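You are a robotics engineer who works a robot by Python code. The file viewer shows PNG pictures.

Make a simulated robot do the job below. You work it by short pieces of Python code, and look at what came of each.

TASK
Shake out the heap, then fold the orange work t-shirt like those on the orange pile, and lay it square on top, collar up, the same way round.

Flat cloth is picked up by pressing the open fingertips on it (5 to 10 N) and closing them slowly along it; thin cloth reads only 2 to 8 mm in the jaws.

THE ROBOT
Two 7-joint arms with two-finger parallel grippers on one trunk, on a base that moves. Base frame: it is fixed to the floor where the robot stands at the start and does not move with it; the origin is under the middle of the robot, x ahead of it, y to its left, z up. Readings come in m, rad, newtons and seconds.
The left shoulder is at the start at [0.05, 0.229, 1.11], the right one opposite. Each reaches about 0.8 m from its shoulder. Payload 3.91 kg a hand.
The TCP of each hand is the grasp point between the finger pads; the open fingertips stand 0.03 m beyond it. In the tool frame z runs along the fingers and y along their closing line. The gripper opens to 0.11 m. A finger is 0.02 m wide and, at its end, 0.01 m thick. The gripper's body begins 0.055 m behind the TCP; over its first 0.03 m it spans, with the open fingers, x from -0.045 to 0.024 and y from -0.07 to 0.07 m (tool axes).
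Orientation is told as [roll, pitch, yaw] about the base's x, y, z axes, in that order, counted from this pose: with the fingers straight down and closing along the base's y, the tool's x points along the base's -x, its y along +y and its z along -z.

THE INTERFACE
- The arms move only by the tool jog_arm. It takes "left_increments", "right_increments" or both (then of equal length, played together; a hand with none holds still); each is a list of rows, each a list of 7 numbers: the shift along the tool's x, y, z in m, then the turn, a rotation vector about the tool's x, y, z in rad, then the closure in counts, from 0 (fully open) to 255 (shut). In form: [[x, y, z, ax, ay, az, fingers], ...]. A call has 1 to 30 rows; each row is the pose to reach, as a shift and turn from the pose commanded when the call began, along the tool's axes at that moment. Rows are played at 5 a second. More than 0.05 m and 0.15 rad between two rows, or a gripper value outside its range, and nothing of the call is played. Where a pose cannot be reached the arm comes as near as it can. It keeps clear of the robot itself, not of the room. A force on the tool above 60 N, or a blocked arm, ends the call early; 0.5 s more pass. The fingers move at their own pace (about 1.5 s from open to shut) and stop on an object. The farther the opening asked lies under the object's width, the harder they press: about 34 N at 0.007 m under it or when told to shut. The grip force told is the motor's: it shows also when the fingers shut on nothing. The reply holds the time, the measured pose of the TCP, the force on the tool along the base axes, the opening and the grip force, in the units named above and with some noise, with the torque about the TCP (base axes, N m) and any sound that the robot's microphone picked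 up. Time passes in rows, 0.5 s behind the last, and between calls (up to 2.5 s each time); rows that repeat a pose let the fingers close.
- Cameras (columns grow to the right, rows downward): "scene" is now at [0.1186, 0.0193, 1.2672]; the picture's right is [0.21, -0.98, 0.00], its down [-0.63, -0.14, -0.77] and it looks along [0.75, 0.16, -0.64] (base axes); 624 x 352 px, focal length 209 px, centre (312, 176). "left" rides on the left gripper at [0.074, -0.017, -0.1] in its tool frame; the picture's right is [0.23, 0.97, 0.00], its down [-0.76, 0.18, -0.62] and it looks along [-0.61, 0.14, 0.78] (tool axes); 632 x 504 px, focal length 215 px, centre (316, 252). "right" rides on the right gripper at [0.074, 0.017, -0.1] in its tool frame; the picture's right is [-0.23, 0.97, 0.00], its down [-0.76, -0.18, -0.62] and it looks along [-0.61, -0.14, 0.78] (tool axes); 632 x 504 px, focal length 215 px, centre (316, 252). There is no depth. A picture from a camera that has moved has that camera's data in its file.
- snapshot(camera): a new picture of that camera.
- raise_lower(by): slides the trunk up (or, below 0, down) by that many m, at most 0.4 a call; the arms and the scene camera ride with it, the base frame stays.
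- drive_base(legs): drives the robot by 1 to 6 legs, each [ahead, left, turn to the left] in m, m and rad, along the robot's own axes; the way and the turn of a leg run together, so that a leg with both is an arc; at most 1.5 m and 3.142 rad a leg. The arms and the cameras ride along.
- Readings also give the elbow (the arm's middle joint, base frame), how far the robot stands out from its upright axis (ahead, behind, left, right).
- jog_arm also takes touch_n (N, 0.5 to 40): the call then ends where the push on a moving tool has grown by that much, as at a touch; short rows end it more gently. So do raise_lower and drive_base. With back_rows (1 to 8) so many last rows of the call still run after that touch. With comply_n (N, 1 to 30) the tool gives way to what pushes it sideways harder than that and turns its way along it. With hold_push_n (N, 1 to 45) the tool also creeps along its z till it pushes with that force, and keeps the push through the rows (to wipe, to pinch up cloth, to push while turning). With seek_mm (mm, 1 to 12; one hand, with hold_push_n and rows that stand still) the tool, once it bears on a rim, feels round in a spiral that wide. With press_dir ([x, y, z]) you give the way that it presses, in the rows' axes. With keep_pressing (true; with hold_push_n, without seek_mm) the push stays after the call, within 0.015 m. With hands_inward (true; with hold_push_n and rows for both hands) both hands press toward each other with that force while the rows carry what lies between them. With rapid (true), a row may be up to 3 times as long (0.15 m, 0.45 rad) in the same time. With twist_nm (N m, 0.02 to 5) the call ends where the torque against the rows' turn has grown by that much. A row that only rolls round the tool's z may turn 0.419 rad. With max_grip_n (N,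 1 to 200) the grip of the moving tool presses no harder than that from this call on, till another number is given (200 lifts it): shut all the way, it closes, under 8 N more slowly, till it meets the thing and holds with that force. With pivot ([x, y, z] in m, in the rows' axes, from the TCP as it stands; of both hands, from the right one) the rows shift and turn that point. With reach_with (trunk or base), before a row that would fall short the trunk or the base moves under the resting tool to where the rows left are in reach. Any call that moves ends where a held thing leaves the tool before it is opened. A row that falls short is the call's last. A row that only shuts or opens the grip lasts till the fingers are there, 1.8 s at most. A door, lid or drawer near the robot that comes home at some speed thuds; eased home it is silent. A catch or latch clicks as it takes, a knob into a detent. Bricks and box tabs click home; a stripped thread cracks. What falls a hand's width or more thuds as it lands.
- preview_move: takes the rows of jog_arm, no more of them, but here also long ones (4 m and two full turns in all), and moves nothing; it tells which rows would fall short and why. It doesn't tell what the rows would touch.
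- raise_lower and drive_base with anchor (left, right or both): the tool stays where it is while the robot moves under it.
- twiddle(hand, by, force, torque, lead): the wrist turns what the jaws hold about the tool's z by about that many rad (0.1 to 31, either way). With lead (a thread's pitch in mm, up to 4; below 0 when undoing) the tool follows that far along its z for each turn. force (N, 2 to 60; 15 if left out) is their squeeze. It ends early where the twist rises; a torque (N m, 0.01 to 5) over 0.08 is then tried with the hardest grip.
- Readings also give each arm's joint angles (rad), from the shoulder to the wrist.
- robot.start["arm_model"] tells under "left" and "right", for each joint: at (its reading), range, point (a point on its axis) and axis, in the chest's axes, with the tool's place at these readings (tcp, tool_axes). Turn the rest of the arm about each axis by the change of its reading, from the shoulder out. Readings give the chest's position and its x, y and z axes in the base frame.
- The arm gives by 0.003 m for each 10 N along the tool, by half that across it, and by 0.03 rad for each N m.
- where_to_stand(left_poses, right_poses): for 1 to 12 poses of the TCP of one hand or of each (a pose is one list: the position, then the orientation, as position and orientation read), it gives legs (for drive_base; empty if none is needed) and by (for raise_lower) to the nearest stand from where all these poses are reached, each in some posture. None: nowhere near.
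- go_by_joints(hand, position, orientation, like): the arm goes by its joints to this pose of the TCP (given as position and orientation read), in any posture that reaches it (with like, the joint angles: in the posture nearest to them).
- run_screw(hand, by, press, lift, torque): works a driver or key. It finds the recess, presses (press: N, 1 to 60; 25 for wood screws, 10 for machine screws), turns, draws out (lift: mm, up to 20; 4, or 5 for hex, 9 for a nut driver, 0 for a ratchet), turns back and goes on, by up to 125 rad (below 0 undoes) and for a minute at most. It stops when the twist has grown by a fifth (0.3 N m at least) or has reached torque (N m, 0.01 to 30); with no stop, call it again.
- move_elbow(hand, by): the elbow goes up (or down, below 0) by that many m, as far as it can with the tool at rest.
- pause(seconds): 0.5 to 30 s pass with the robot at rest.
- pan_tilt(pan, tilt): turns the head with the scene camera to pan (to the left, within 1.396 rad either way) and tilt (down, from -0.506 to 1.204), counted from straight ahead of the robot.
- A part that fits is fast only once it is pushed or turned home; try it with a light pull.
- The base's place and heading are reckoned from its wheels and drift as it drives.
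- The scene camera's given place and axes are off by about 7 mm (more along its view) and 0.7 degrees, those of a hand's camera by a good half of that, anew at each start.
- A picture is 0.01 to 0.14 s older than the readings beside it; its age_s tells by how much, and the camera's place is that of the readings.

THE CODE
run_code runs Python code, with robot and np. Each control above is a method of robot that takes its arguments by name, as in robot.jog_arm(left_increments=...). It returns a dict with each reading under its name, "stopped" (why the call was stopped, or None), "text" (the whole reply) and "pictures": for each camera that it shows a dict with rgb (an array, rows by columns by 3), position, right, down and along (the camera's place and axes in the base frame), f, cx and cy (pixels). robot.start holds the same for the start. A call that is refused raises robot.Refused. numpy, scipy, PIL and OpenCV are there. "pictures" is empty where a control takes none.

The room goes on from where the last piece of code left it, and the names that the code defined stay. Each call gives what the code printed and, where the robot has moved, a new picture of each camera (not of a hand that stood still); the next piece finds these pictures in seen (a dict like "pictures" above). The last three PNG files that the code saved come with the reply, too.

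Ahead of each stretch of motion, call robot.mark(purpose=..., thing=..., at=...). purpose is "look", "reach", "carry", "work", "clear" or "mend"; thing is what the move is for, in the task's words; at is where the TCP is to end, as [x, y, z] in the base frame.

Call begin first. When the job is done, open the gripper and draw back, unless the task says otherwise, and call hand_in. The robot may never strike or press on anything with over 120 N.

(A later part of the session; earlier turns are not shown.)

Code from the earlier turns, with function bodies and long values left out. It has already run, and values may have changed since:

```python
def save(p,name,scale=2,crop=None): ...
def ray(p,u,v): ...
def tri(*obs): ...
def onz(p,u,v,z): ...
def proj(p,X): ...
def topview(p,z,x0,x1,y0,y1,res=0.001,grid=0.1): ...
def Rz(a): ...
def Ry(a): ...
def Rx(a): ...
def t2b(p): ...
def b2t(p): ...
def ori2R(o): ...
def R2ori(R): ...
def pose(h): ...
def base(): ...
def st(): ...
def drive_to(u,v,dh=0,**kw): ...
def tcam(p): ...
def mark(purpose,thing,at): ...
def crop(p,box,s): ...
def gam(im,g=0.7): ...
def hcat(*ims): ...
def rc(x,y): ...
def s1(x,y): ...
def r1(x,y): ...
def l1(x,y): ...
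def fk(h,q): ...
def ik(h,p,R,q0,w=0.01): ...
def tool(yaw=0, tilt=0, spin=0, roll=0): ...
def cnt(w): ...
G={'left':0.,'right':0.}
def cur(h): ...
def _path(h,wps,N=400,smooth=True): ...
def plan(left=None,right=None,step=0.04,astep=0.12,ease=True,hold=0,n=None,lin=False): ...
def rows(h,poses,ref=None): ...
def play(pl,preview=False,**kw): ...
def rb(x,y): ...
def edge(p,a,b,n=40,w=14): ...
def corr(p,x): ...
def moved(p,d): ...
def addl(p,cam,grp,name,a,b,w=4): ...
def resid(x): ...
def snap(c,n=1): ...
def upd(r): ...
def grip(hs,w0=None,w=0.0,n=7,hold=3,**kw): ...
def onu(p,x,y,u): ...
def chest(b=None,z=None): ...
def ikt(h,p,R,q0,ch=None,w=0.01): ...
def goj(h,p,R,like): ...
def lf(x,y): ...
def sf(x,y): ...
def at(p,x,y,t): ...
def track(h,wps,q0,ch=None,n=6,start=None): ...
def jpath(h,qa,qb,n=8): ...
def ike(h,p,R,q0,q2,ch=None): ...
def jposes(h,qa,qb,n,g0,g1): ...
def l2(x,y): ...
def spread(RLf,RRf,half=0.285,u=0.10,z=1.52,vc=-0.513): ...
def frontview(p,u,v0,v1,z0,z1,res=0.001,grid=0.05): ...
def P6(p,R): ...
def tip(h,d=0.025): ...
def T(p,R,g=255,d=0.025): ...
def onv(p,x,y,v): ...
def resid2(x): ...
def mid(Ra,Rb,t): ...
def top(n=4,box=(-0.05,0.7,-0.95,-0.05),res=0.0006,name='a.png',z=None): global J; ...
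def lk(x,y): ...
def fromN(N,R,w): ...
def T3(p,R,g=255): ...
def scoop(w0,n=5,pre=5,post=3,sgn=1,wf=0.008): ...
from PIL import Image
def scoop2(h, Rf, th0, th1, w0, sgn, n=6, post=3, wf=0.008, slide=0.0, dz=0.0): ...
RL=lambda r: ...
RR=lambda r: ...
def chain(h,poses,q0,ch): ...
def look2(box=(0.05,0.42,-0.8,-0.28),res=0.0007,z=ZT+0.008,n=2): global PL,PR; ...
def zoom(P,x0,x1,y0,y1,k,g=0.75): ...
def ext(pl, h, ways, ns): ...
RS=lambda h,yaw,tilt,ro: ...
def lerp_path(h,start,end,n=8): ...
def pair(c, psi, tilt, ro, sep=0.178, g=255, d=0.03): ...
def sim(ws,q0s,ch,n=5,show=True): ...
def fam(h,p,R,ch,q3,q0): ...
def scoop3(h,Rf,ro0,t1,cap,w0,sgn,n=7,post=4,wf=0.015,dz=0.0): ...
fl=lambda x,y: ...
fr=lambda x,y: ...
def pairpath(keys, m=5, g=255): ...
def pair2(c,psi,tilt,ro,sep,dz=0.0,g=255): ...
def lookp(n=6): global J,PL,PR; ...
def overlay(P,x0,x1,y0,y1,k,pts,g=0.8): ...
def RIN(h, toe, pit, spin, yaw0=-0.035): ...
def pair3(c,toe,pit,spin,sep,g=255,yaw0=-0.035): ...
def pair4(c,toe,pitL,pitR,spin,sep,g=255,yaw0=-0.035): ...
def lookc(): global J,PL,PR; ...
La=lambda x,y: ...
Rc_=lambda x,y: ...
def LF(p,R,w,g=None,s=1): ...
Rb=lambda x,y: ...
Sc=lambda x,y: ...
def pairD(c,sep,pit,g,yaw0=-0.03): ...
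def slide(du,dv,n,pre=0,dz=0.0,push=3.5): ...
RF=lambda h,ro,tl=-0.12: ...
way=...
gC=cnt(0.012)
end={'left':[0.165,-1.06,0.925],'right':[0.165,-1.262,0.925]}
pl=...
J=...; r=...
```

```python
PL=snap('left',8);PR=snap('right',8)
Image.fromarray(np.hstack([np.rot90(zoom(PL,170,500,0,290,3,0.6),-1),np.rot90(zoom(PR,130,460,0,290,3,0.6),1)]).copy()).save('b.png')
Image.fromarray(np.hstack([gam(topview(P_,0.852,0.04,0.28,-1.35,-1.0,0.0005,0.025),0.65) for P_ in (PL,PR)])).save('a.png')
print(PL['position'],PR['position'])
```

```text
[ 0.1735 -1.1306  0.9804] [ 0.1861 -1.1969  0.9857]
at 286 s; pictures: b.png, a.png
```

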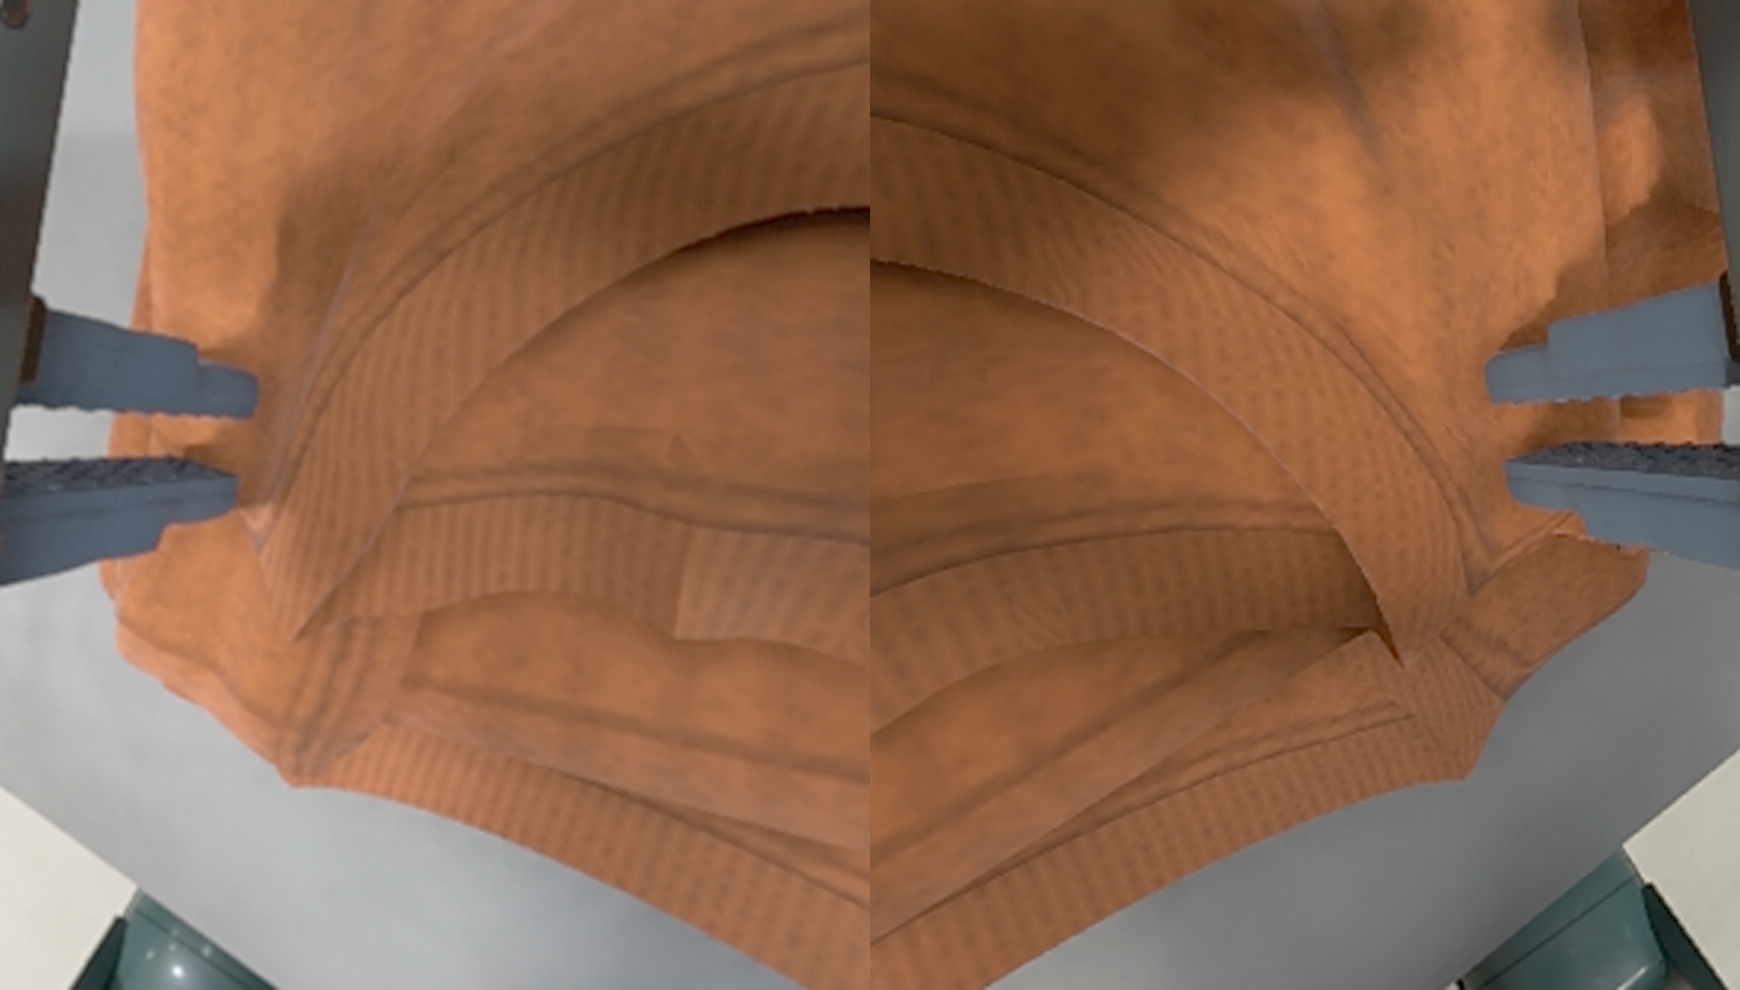

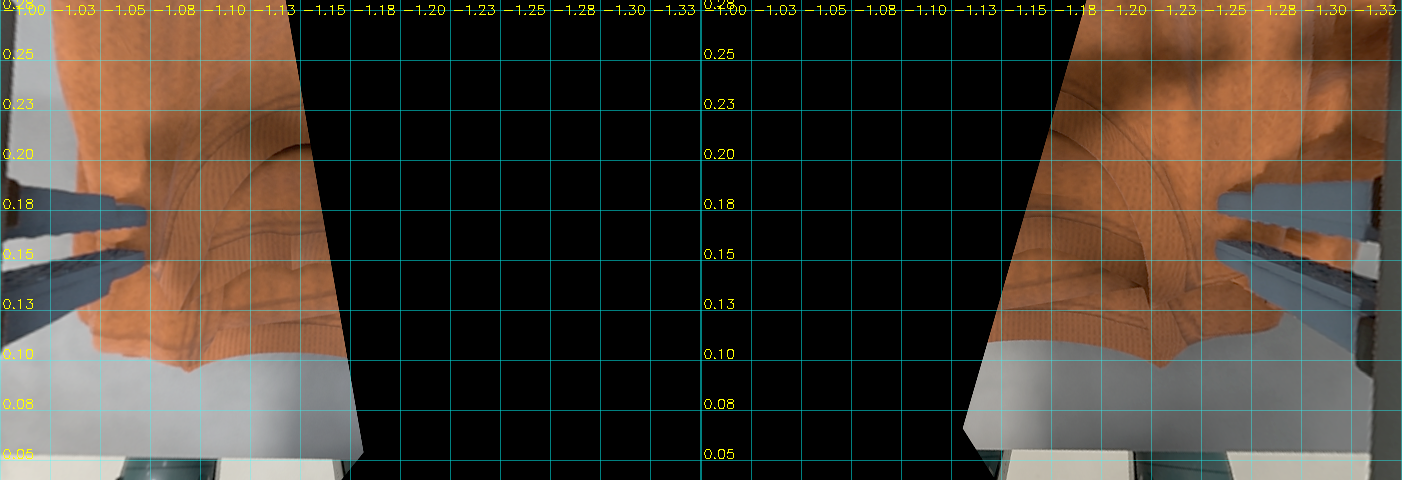

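```python
w0=0.044;gW=cnt(w0)
tg={'left':np.array([0.163,-1.060,0.849]),'right':np.array([0.158,-1.267,0.8532])}
pl={}
for h,sg in(('left',-1),('right',1)):   # far finger stays still
    p0,R0_=cur(h);Ra=RF(h,-0.11,-0.06)
    pl[h]=[(p0+[0,0,0.008],R0_,gC)]
    ext(pl,h,[T(tg[h]+[0,0,0.022],RF(h,-0.04,-0.05),cnt(0.022),0.03),T(tg[h]+[0,0,0.026],Ra,gW,0.03),T(tg[h]+[0,0,0.012],Ra,gW,0.03),T(tg[h],Ra,gW,0.03),T(tg[h],Ra,gW,0.03)],[1,2,1,2,1])
    p1,R1,_=pl[h][-1];pin=p1+R1@np.array([0,sg*w0/2,0.03])
    for i in range(6):
        s=(i+1)/6;w=w0+(0.008-w0)*s;R=RF(h,-0.11-0.14*s**1.5,-0.06)
        pl[h].append((pin-R@np.array([0,sg*w/2,0.03]),R,cnt(w) if i<5 else 255.))
    pl[h]+=[pl[h][-1]]*3
    print(h,'far finger',pin.round(4))
r=play(pl,preview=True)
if 'every row' in r['text']:
    mark('mend','shoulders of the orange work t-shirt',[0.171,-1.164,0.881])
    r=play(pl);st();print(tip('left',0.03),tip('right',0.03))
    PL=snap('left',6);PR=snap('right',6)
    Image.fromarray(np.hstack([np.rot90(zoom(PL,170,500,0,290,3,0.6),-1),np.rot90(zoom(PR,130,460,0,290,3,0.6),1)]).copy()).save('b.png')
```

```text
left far finger [ 0.1848 -1.0611  0.8514]
right far finger [ 0.1798 -1.2683  0.8556]
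17 rows: every row is in reach
["left joints allow a turn about the tool's z of: [3.491, -3.84]", "right joints allow a turn about the tool's z of: [3.665, -3.665]"]
t 289.1 stopped None base [-0.1728 -1.158  -0.024 ] chest z 1.1982 out [0.39, 0.3, 0.45, 0.43]
left [ 0.1726 -1.0589  0.8793] z [ 0.24 -0.08 -0.97] y [-0.97  0.04 -0.25] F [-0.5  0.2  0.7] open 0.0041 g 6.7 
    q [1.688, 0.557, -2.227, 2.244, -2.187, 1.04, 0.298] elb [ 0.16 -0.79  1.22]
right [ 0.1669 -1.2692  0.884 ] z [ 0.25  0.04 -0.97] y [ 0.97 -0.07  0.25] F [-0.9  0.1  1. ] open 0.0065 g 8.7 
    q [1.726, 0.496, -2.241, 2.236, -2.147, 1.04, 0.389] elb [ 0.14 -1.53  1.23]
[ 0.18   -1.0612  0.8503] [ 0.1744 -1.2679  0.855 ]
at 289 s; pictures: scene, right, left, b.png
```

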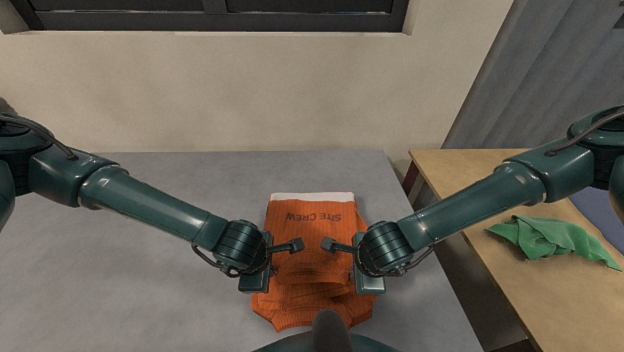

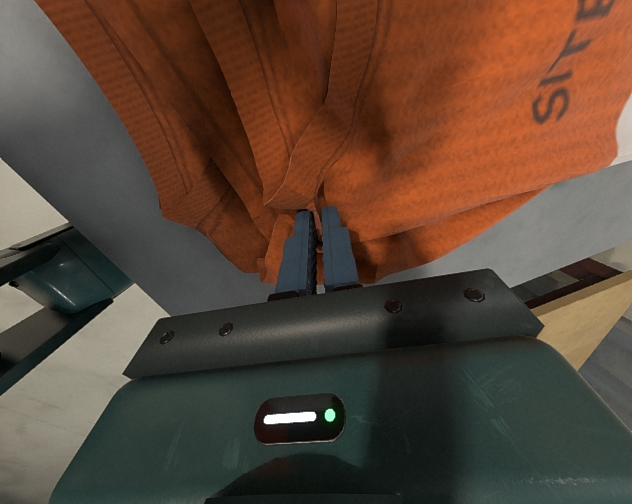

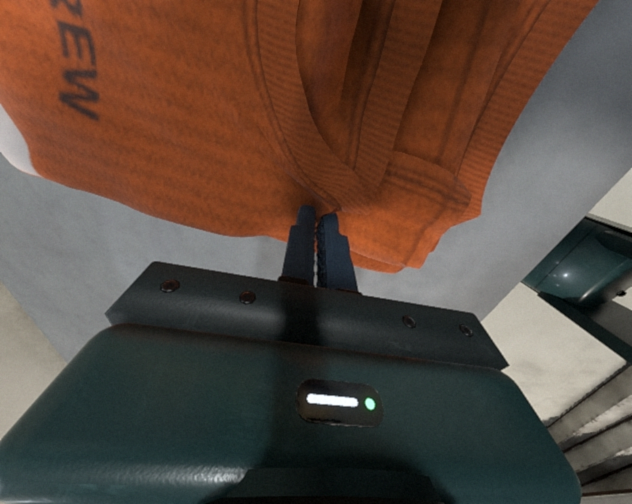

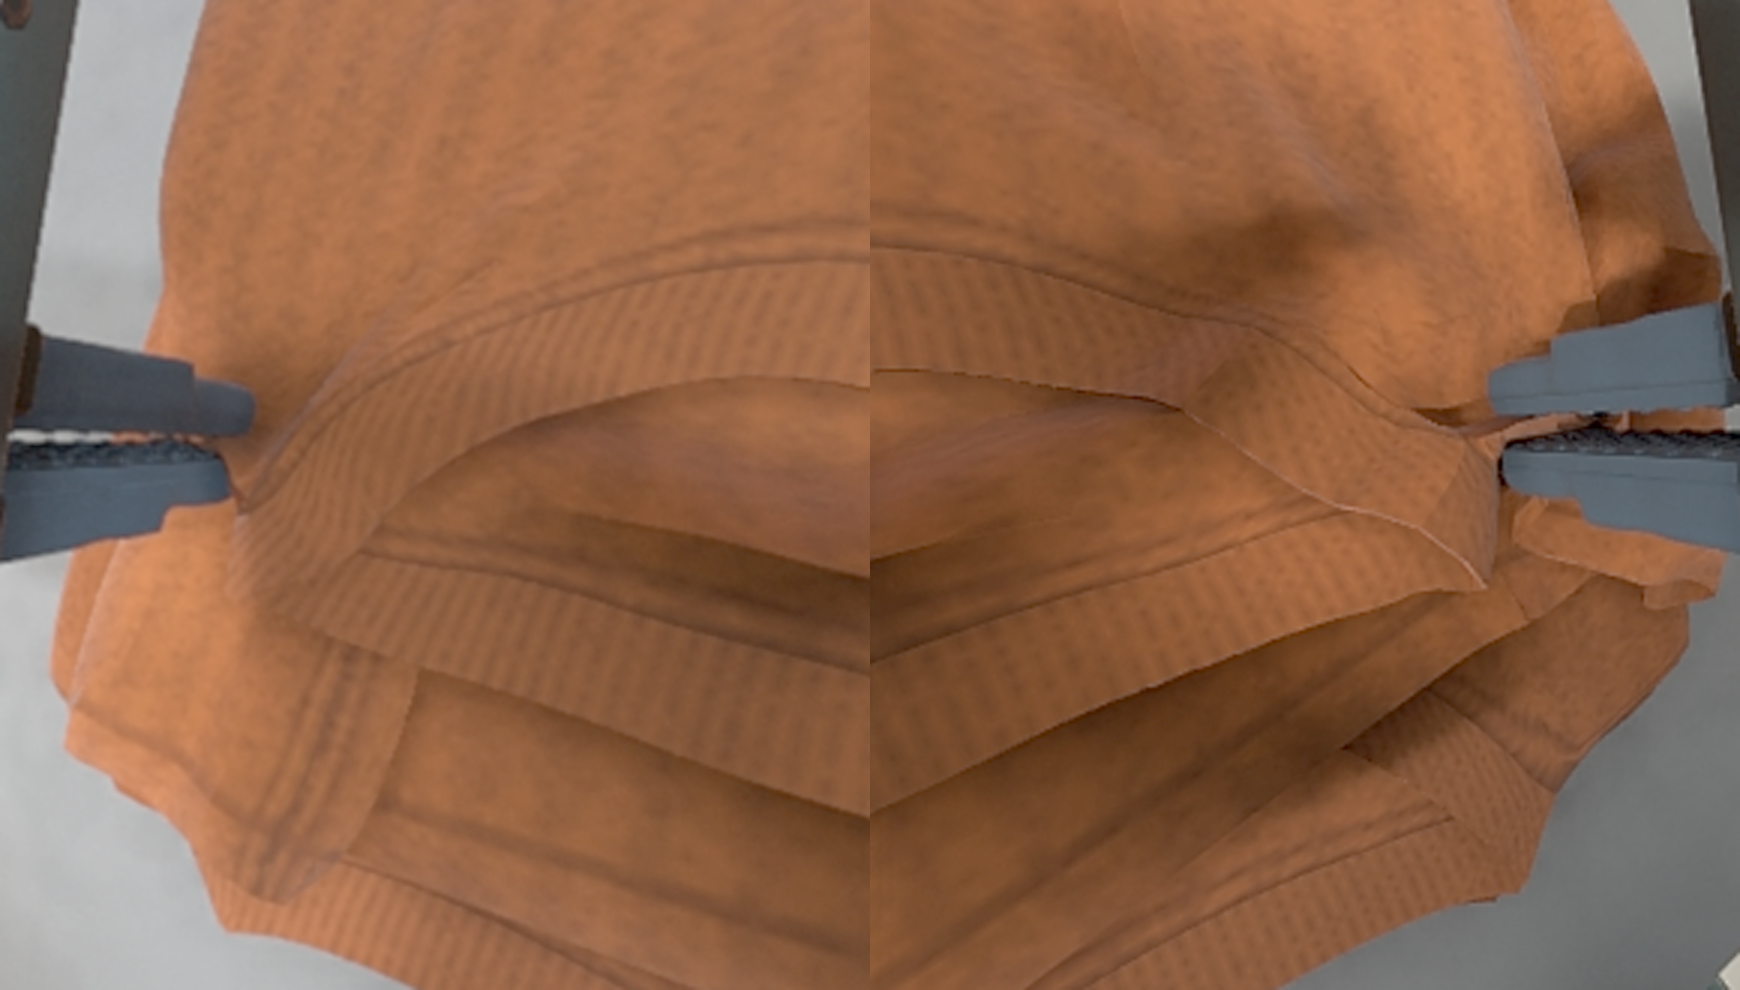

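```python
way={'left':[T([0.172,-1.061,0.862],RF('left',-0.25,-0.06),255,0.03),T([0.131,-1.060,0.861],RF('left',-0.2,-0.06),255,0.03)],
     'right':[T([0.166,-1.268,0.866],RF('right',-0.25,-0.06),255,0.03),T([0.126,-1.267,0.864],RF('right',-0.2,-0.06),255,0.03)]}
pl=plan(left=way['left'],right=way['right'],step=0.007,astep=0.06)
r=play(pl,preview=True)
if 'every row' in r['text']:
    J_b=snap('scene',6)
    mark('mend','orange work t-shirt: draw the collar over the collar of the pile',[0.123,-1.163,0.892])
    r=play(pl);st();print(tip('left',0.03),tip('right',0.03))
    PL=snap('left',6);PR=snap('right',6);J=snap('scene',10)
    Image.fromarray(np.hstack([gam(topview(P_,0.862,0.03,0.50,-1.38,-0.96,0.0006,0.05),0.8) for P_ in (J_b,J)])).save('a.png')
    Image.fromarray(np.hstack([np.rot90(zoom(PL,60,520,0,290,2.5,0.6),-1),np.rot90(zoom(PR,110,570,0,290,2.5,0.6),1)]).copy()).save('b.png')
```

```text
10 rows: every row is in reach
["left joints allow a turn about the tool's z of: [3.665, -3.491]", "right joints allow a turn about the tool's z of: [3.491, -3.84]"]
t 291.4 stopped None base [-0.1728 -1.158  -0.024 ] chest z 1.1984 out [0.39, 0.3, 0.45, 0.43]
left [ 0.1252 -1.0581  0.89  ] z [ 0.2  -0.07 -0.98] y [-0.98  0.04 -0.2 ] F [0.6 0.2 0.2] open 0.004 g 6.9 
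    q [1.691, 0.55, -2.225, 2.381, -2.19, 1.11, 0.408] elb [ 0.16 -0.79  1.22]
right [ 0.1205 -1.2686  0.8928] z [ 0.2   0.05 -0.98] y [ 0.98 -0.06  0.2 ] F [ 0.9 -0.1 -0.8] open 0.0065 g 8.3 
    q [1.728, 0.496, -2.236, 2.367, -2.15, 1.093, 0.483] elb [ 0.14 -1.53  1.23]
[ 0.1312 -1.0602  0.8607] [ 0.1266 -1.2671  0.8634]
at 291 s; pictures: scene, right, left, a.png, b.png
```

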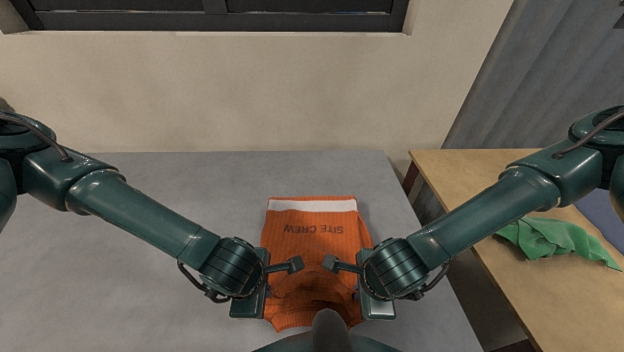

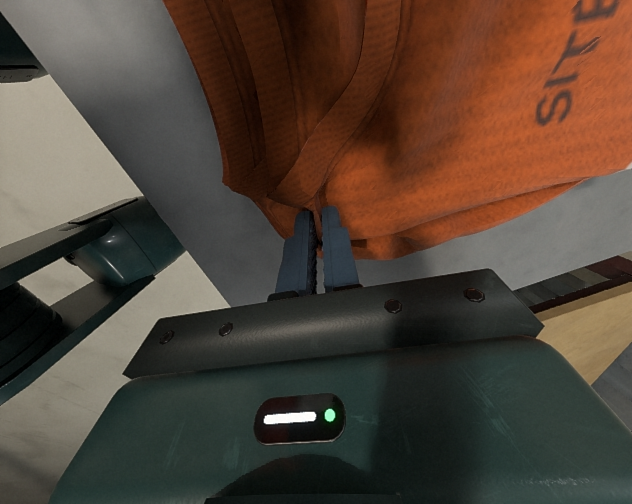

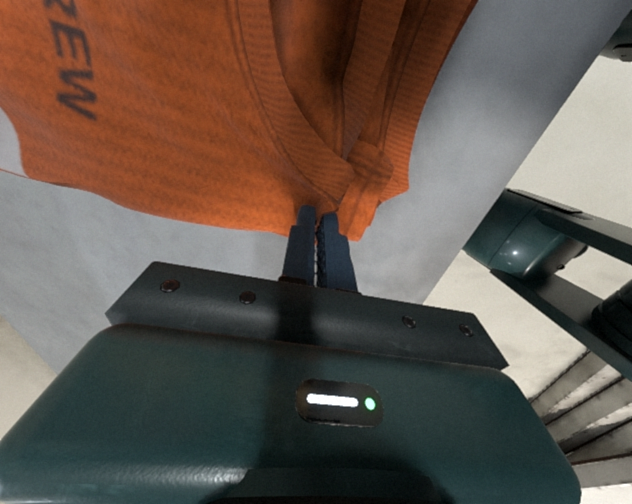

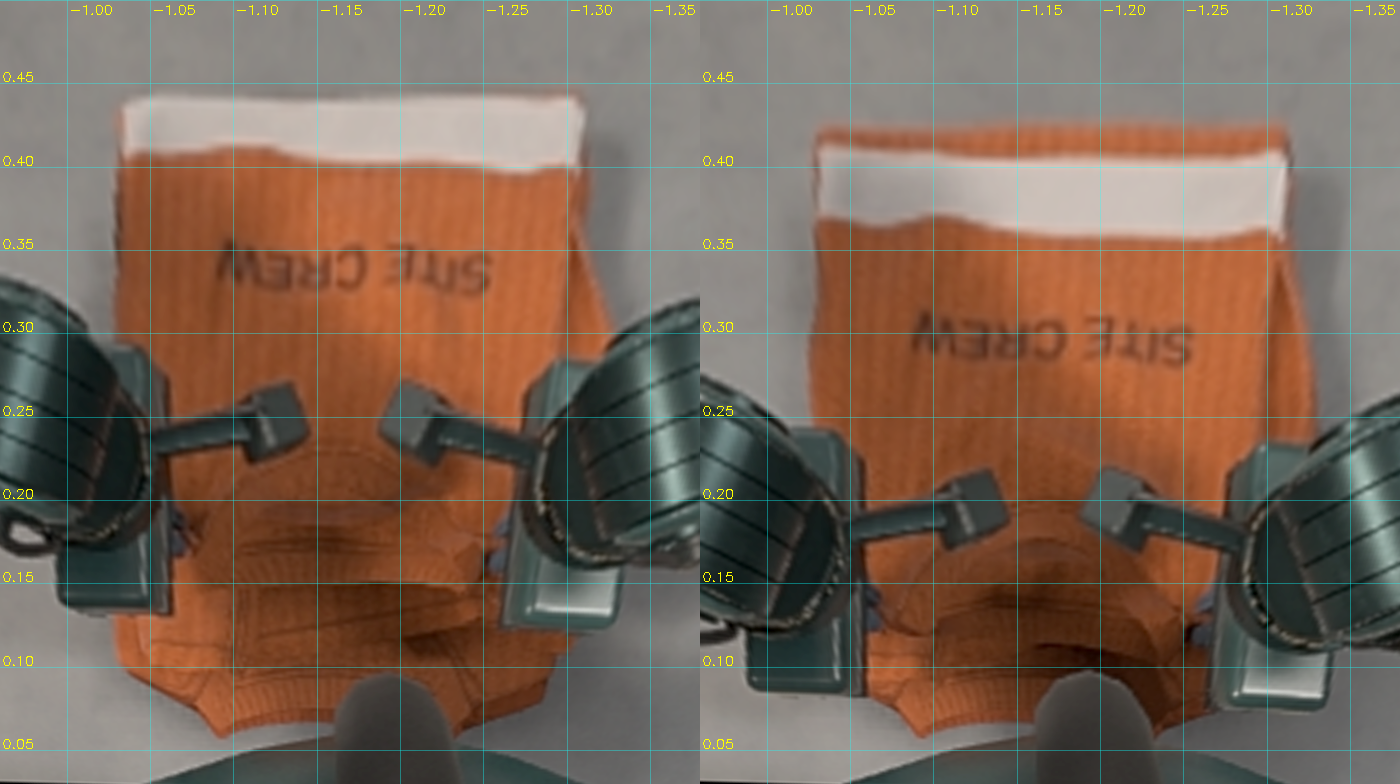

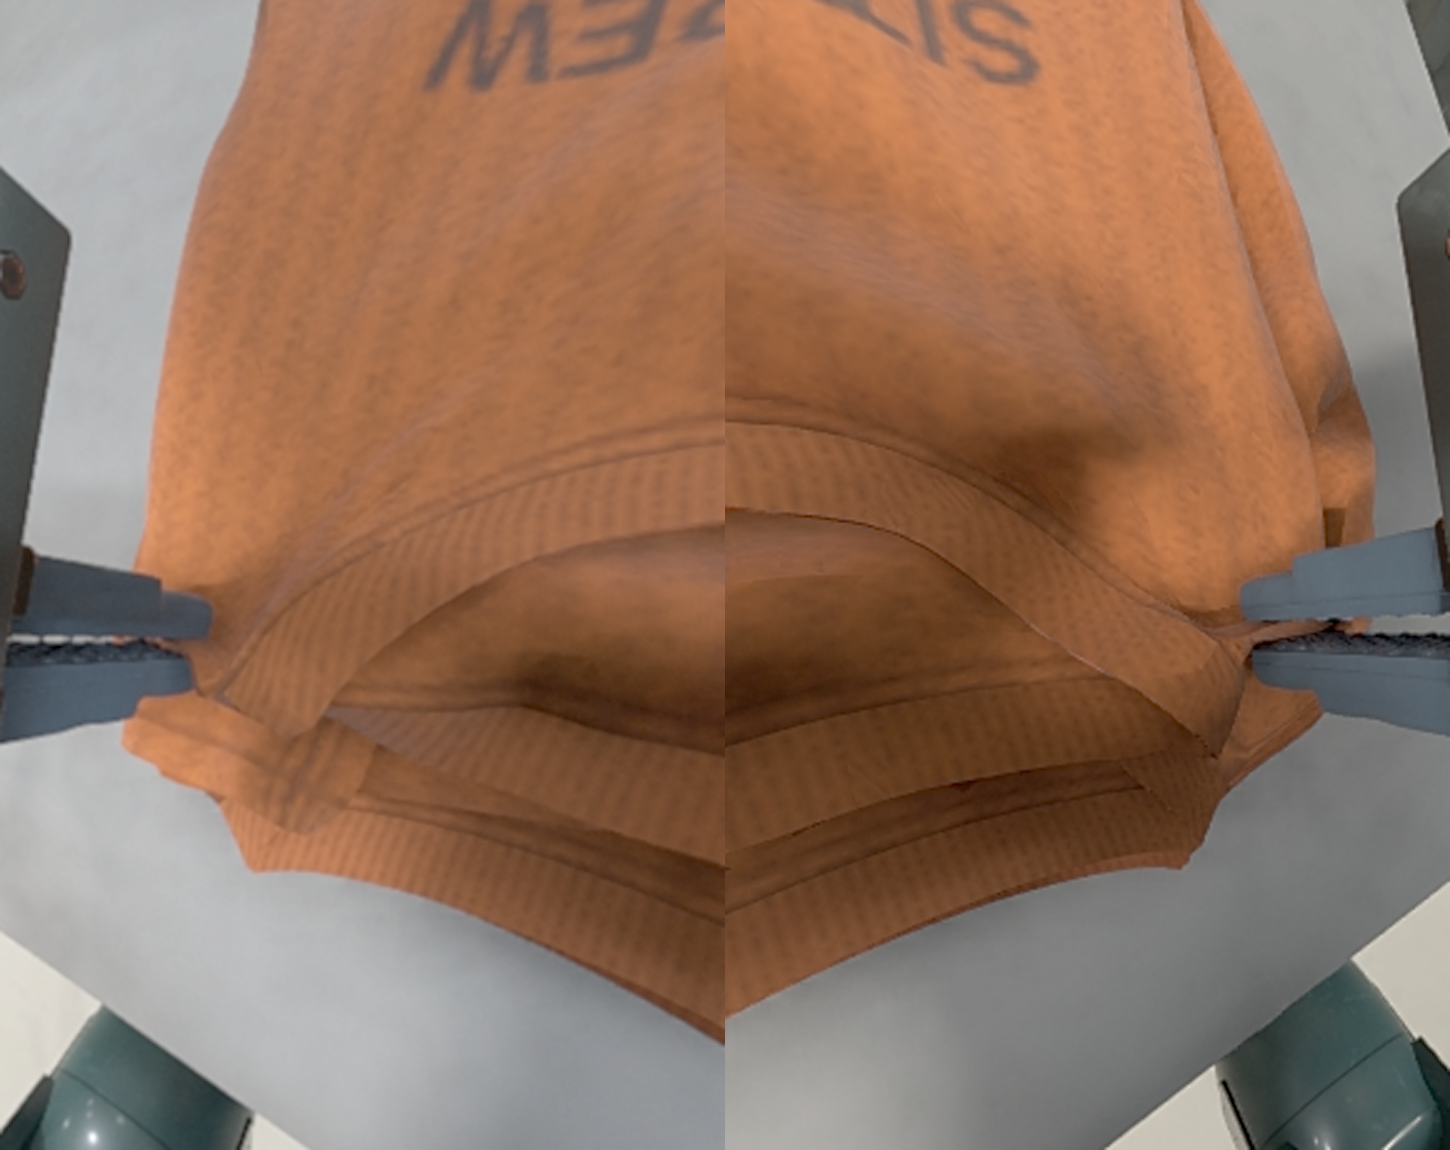

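```python
pl=plan(left=[T([0.119,-1.059,0.856],RF('left',-0.22,-0.06),255,0.03)],right=[T([0.116,-1.267,0.859],RF('right',-0.22,-0.06),255,0.03)],step=0.005)
n0=len(pl['left'])
for h,u,v,z,w in(('left',0.119,-1.059,0.856,0.010),('right',0.116,-1.267,0.859,0.012)):
    s=1 if h=='left' else -1
    ext(pl,h,[T([u-0.002,v,z],RF(h,-0.22,-0.06),cnt(w),0.03)]*2+[T([u-0.034,v+s*0.002,z],RF(h,-0.15,-0.06),cnt(w+0.002),0.03),
        T([u-0.036,v+s*0.006,z+0.025],RF(h,-0.08,-0.08),cnt(0.025),0.03),T([u-0.02,v+s*0.06,z+0.10],RF(h,0.0,-0.2),cnt(0.05),0.03),T([u+0.04,v+s*0.13,z+0.15],RF(h,0.05,-0.35),cnt(0.08),0.03),T([u+0.06,v+s*0.145,z+0.158],RF(h,0.05,-0.38),cnt(0.09),0.03)],[1,2,7,3,4,4,2])
r=play(pl,preview=True)
if 'every row' in r['text']:
    mark('mend','orange work t-shirt: draw the collar over the collar of the pile',[0.111,-1.163,0.887])
    r=play({h:v[:n0] for h,v in pl.items()})
    mark('clear','orange work t-shirt on the pile',[0.178,-1.163,1.043])
    r=play({h:v[n0:] for h,v in pl.items()});st()
    PL=snap('left',6);PR=snap('right',6);J=snap('scene',12)
    Image.fromarray(gam(topview(J,0.858,0.0,0.48,-1.38,-0.96,0.0005,0.05),0.8)).save('a.png')
    Image.fromarray(zoom(J,235,405,180,345,7,0.8)).save('b.png')
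```

```text
28 rows: left hand would fall short: row 20, 21, 22 (row 20: joint 4 at its end (1 is at the shoulder); short by 0.024 m and 0.035 rad; another posture of the arm reaches the last pose; with reach_with the robot looks for a place from which the rows are in reach)
right hand would fall short: row 20, 21 (row 20: joint 4 at its end (1 is at the shoulder); short by 0.012 m and 0.017 rad; another posture of the arm reaches the last pose; with reach_with the robot looks for a place from which the rows are in reach)
at 291 s; pictures: scene
```

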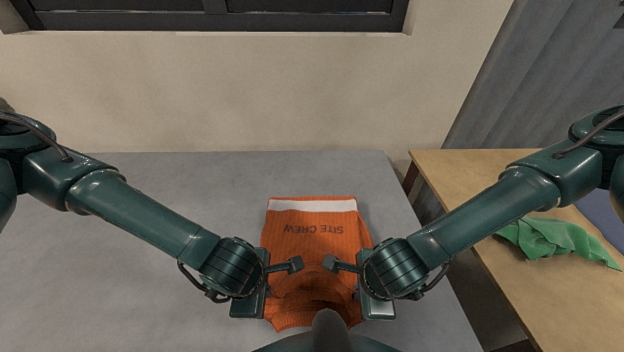

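```python
st()
```

```text
t 291.4 stopped None base [-0.1728 -1.158  -0.024 ] chest z 1.1984 out [0.39, 0.3, 0.45, 0.43]
left [ 0.1252 -1.0581  0.89  ] z [ 0.2  -0.07 -0.98] y [-0.98  0.04 -0.2 ] F [0.6 0.2 0.2] open 0.004 g 6.9 
    q [1.691, 0.55, -2.225, 2.381, -2.19, 1.11, 0.408] elb [ 0.16 -0.79  1.22]
right [ 0.1205 -1.2686  0.8928] z [ 0.2   0.05 -0.98] y [ 0.98 -0.06  0.2 ] F [ 0.9 -0.1 -0.8] open 0.0065 g 8.3 
    q [1.728, 0.496, -2.236, 2.367, -2.15, 1.093, 0.483] elb [ 0.14 -1.53  1.23]
at 291 s; pictures: none, as the robot has not moved
```

```python
Ps=snap('scene',3);Pl=snap('left',2);Pr=snap('right',2)
Image.fromarray(Ps['rgb']).resize((1248,704),Image.BICUBIC).save('s.png')
Image.fromarray(np.hstack([Pl['rgb'],Pr['rgb']])).save('h.png')
Image.fromarray(topview(Ps,0.86,-0.02,0.52,-1.45,-0.88,0.0007,0.05)).save('t.png')
print(tip('left'),tip('right'),G)
```

```text
[ 0.1302 -1.0598  0.8656] [ 0.1255 -1.2674  0.8683] {'left': 255.0, 'right': 255.0}
at 291 s; pictures: s.png, h.png, t.png
```

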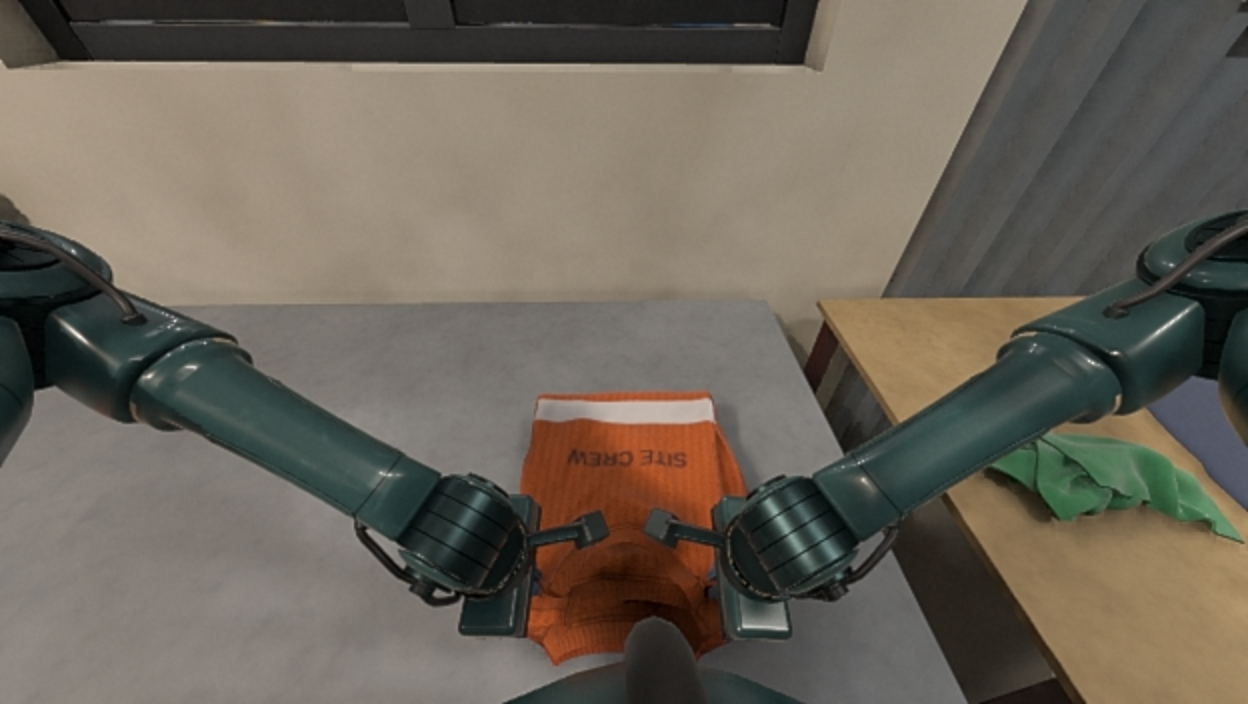

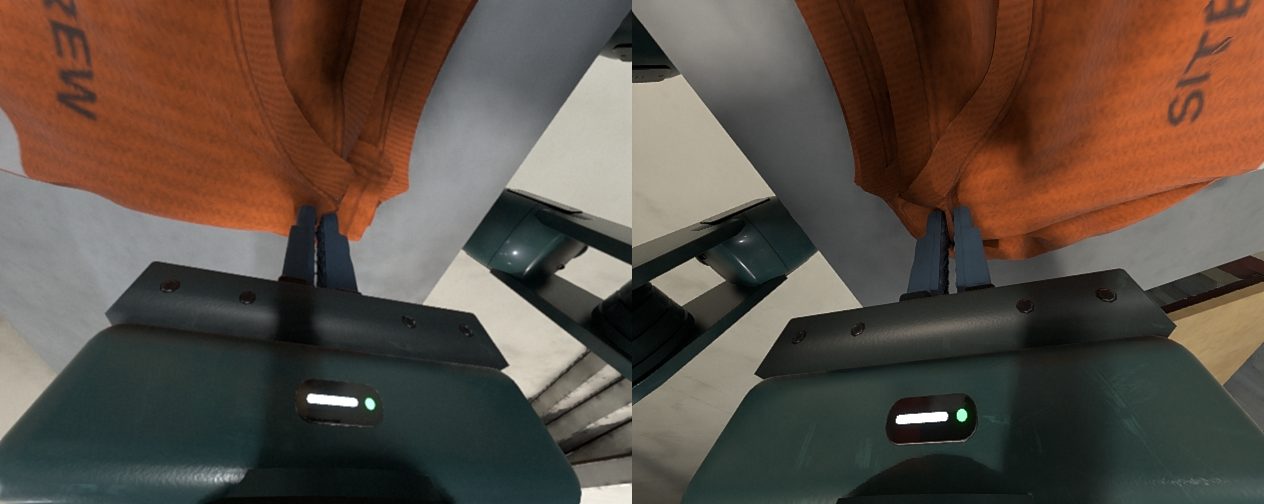

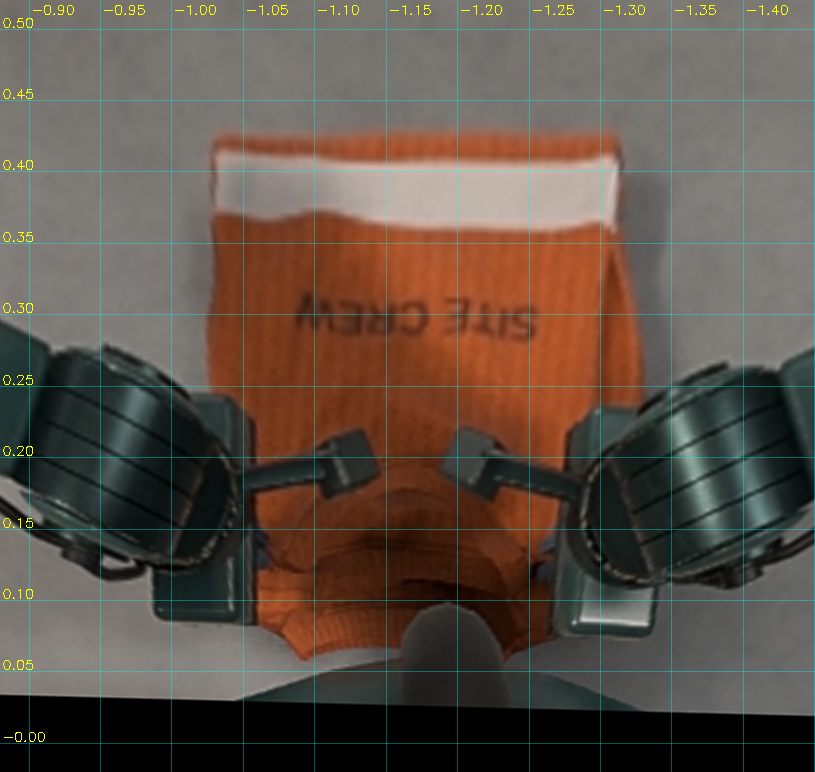

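```python
A={'left':np.array([0.119,-1.059,0.856]),'right':np.array([0.116,-1.267,0.859])}
gw={'left':cnt(0.010),'right':cnt(0.012)}
def build():
    pl={}
    for h in('left','right'):
        p0,R0=cur(h)
        pl[h]=[(p0,R0,255)]
        a=A[h];R1=RF(h,-0.22,-0.06);R2=RF(h,-0.15,-0.06)
        ext(pl,h,[T(a,R1,255,0.03),T(a,R1,gw[h],0.03),T(a,R1,gw[h],0.03),T(a+[-0.032,0,-0.002],R2,gw[h],0.03),T(a+[-0.036,0,0.025],R2,gw[h],0.03)],[3,1,2,5,2])
        pl[h]=pl[h][1:]
    return pl
pl=build()
play(pl,preview=True)
def out(pl):
    for h,s in(('left',1),('right',-1)):
        a=A[h]
        ext(pl,h,[T(a+[-0.025,s*0.03,0.05],RF(h,-0.15,-0.06),cnt(0.03),0.03),T(a+[0.0,s*0.16,0.11],RF(h,-0.1,-0.06),0,0.03)],[2,5])
    return pl
pl2=out(build());play(pl2,preview=True)
```

```text
13 rows: every row is in reach
20 rows: left hand would fall short: row 14, 15, 16, 17, 18, 19, 20 (row 14: joint 4 at its end (1 is at the shoulder); short by 0.018 m and 0.0 rad; the last pose is in reach with the trunk moved by 0.05 m; with reach_with the robot looks for a place from which the rows are in reach)
right hand would fall short: row 14, 15, 16, 17, 18, 19, 20 (row 14: joint 4 at its end (1 is at the shoulder); short by 0.011 m and 0.0 rad; another posture of the arm reaches the last pose; with reach_with the robot looks for a place from which the rows are in reach)
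at 291 s; pictures: scene
```

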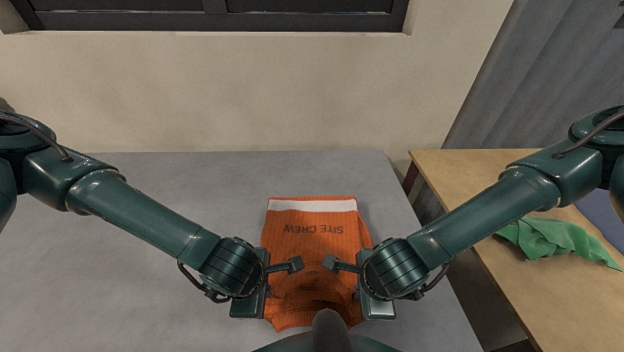

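```python
pl=build()
mark('carry','orange work t-shirt: shoulders laid flat on the pile',pl['left'][-1][0])
r=play(pl);st()
Ps=snap('scene',3);Pl=snap('left',2);Pr=snap('right',2)
Image.fromarray(np.hstack([Pl['rgb'],Pr['rgb']])).save('h.png')
Image.fromarray(topview(Ps,0.86,-0.02,0.52,-1.45,-0.88,0.0007,0.05)).save('t.png')
```

```text
["left joints allow a turn about the tool's z of: [3.84, -3.142]", "right joints allow a turn about the tool's z of: [3.142, -4.014]"]
t 295.4 stopped None base [-0.1728 -1.158  -0.024 ] chest z 1.1972 out [0.39, 0.3, 0.44, 0.43]
left [ 0.0792 -1.057   0.9109] z [ 0.14 -0.06 -0.99] y [-0.99  0.05 -0.15] F [ 0.3  0.3 -0.2] open 0.0099 g 0.3 
    q [1.709, 0.538, -2.18, 2.513, -2.124, 1.18, 0.494] elb [ 0.16 -0.79  1.22]
right [ 0.0758 -1.2689  0.9135] z [ 0.15  0.05 -0.99] y [ 0.99 -0.07  0.15] F [ 0.2  0.2 -0.4] open 0.0128 g 0.0 
    q [1.747, 0.494, -2.196, 2.505, -2.107, 1.154, 0.576] elb [ 0.14 -1.53  1.24]
at 296 s; pictures: scene, right, left, h.png, t.png
```

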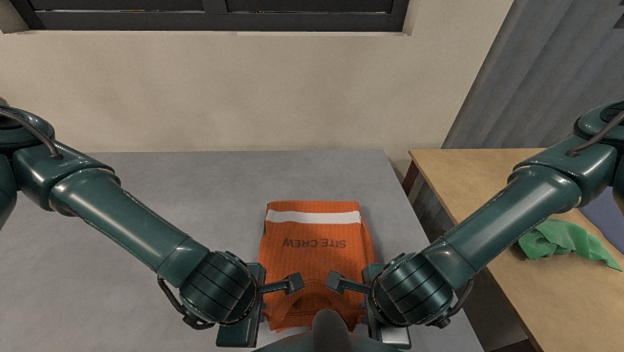

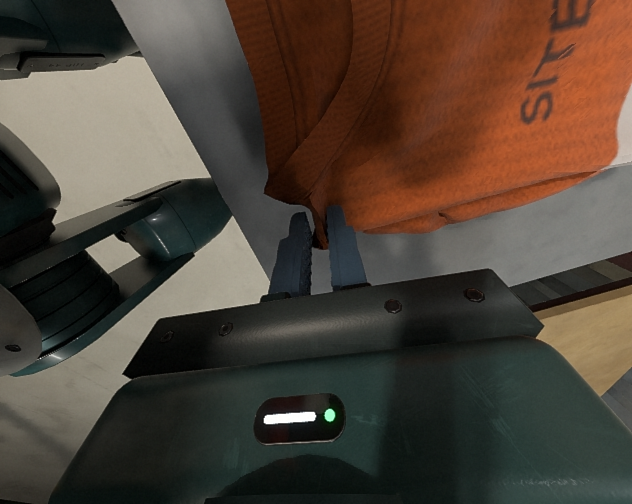

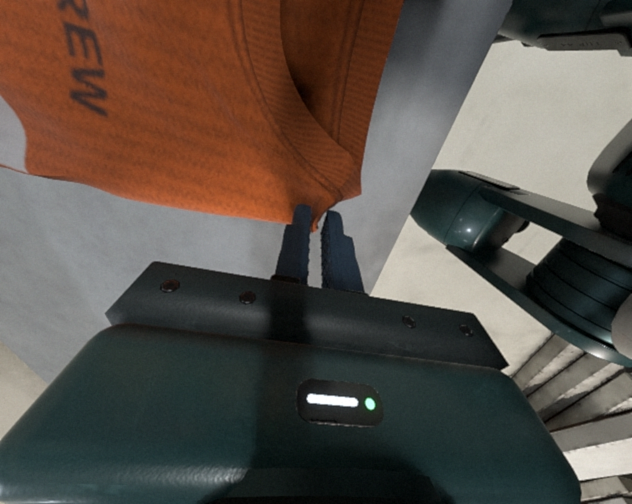

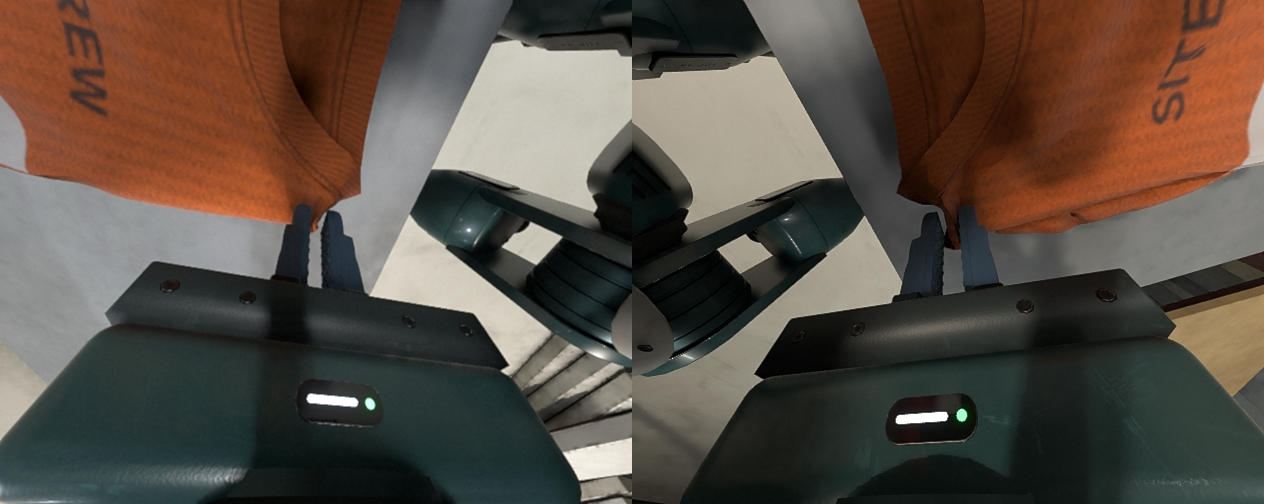

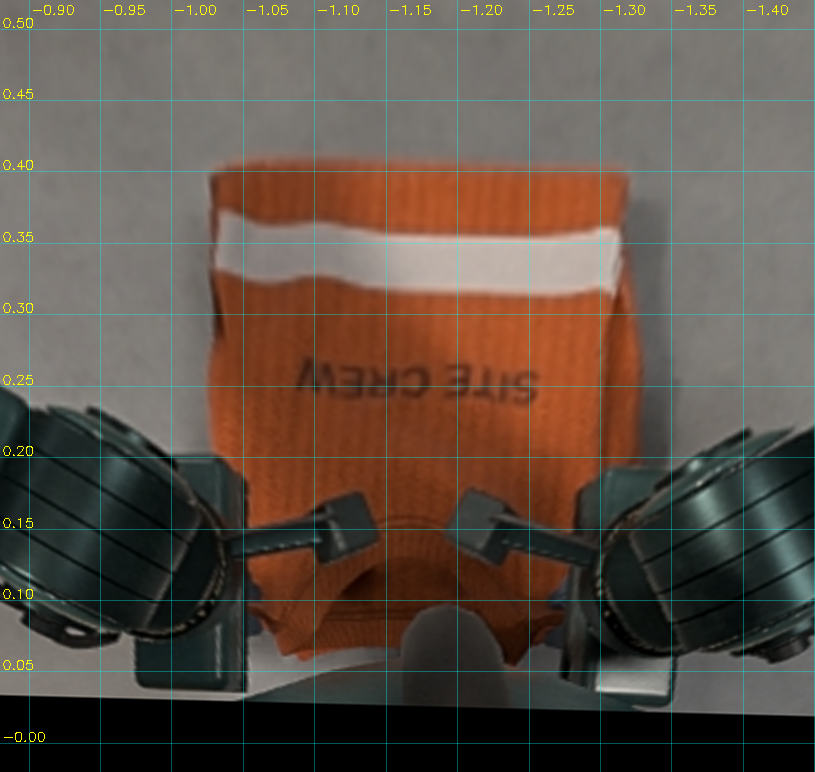

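```python
a=zoom(Pl,230,400,130,280,4,0.7);b=zoom(Pr,230,400,130,280,4,0.7)
Image.fromarray(np.hstack([np.array(a),np.array(b)])).save('z.png')
Image.fromarray(np.array(zoom(Ps,240,400,185,345,6,0.8))).save('z2.png')
print(Ps['position'],tip('left',0.03),tip('right',0.03))
```

```text
[-0.0501 -1.1524  1.3665] [ 0.0835 -1.0589  0.8813] [ 0.0805 -1.2673  0.8839]
at 296 s; pictures: z.png, z2.png
```

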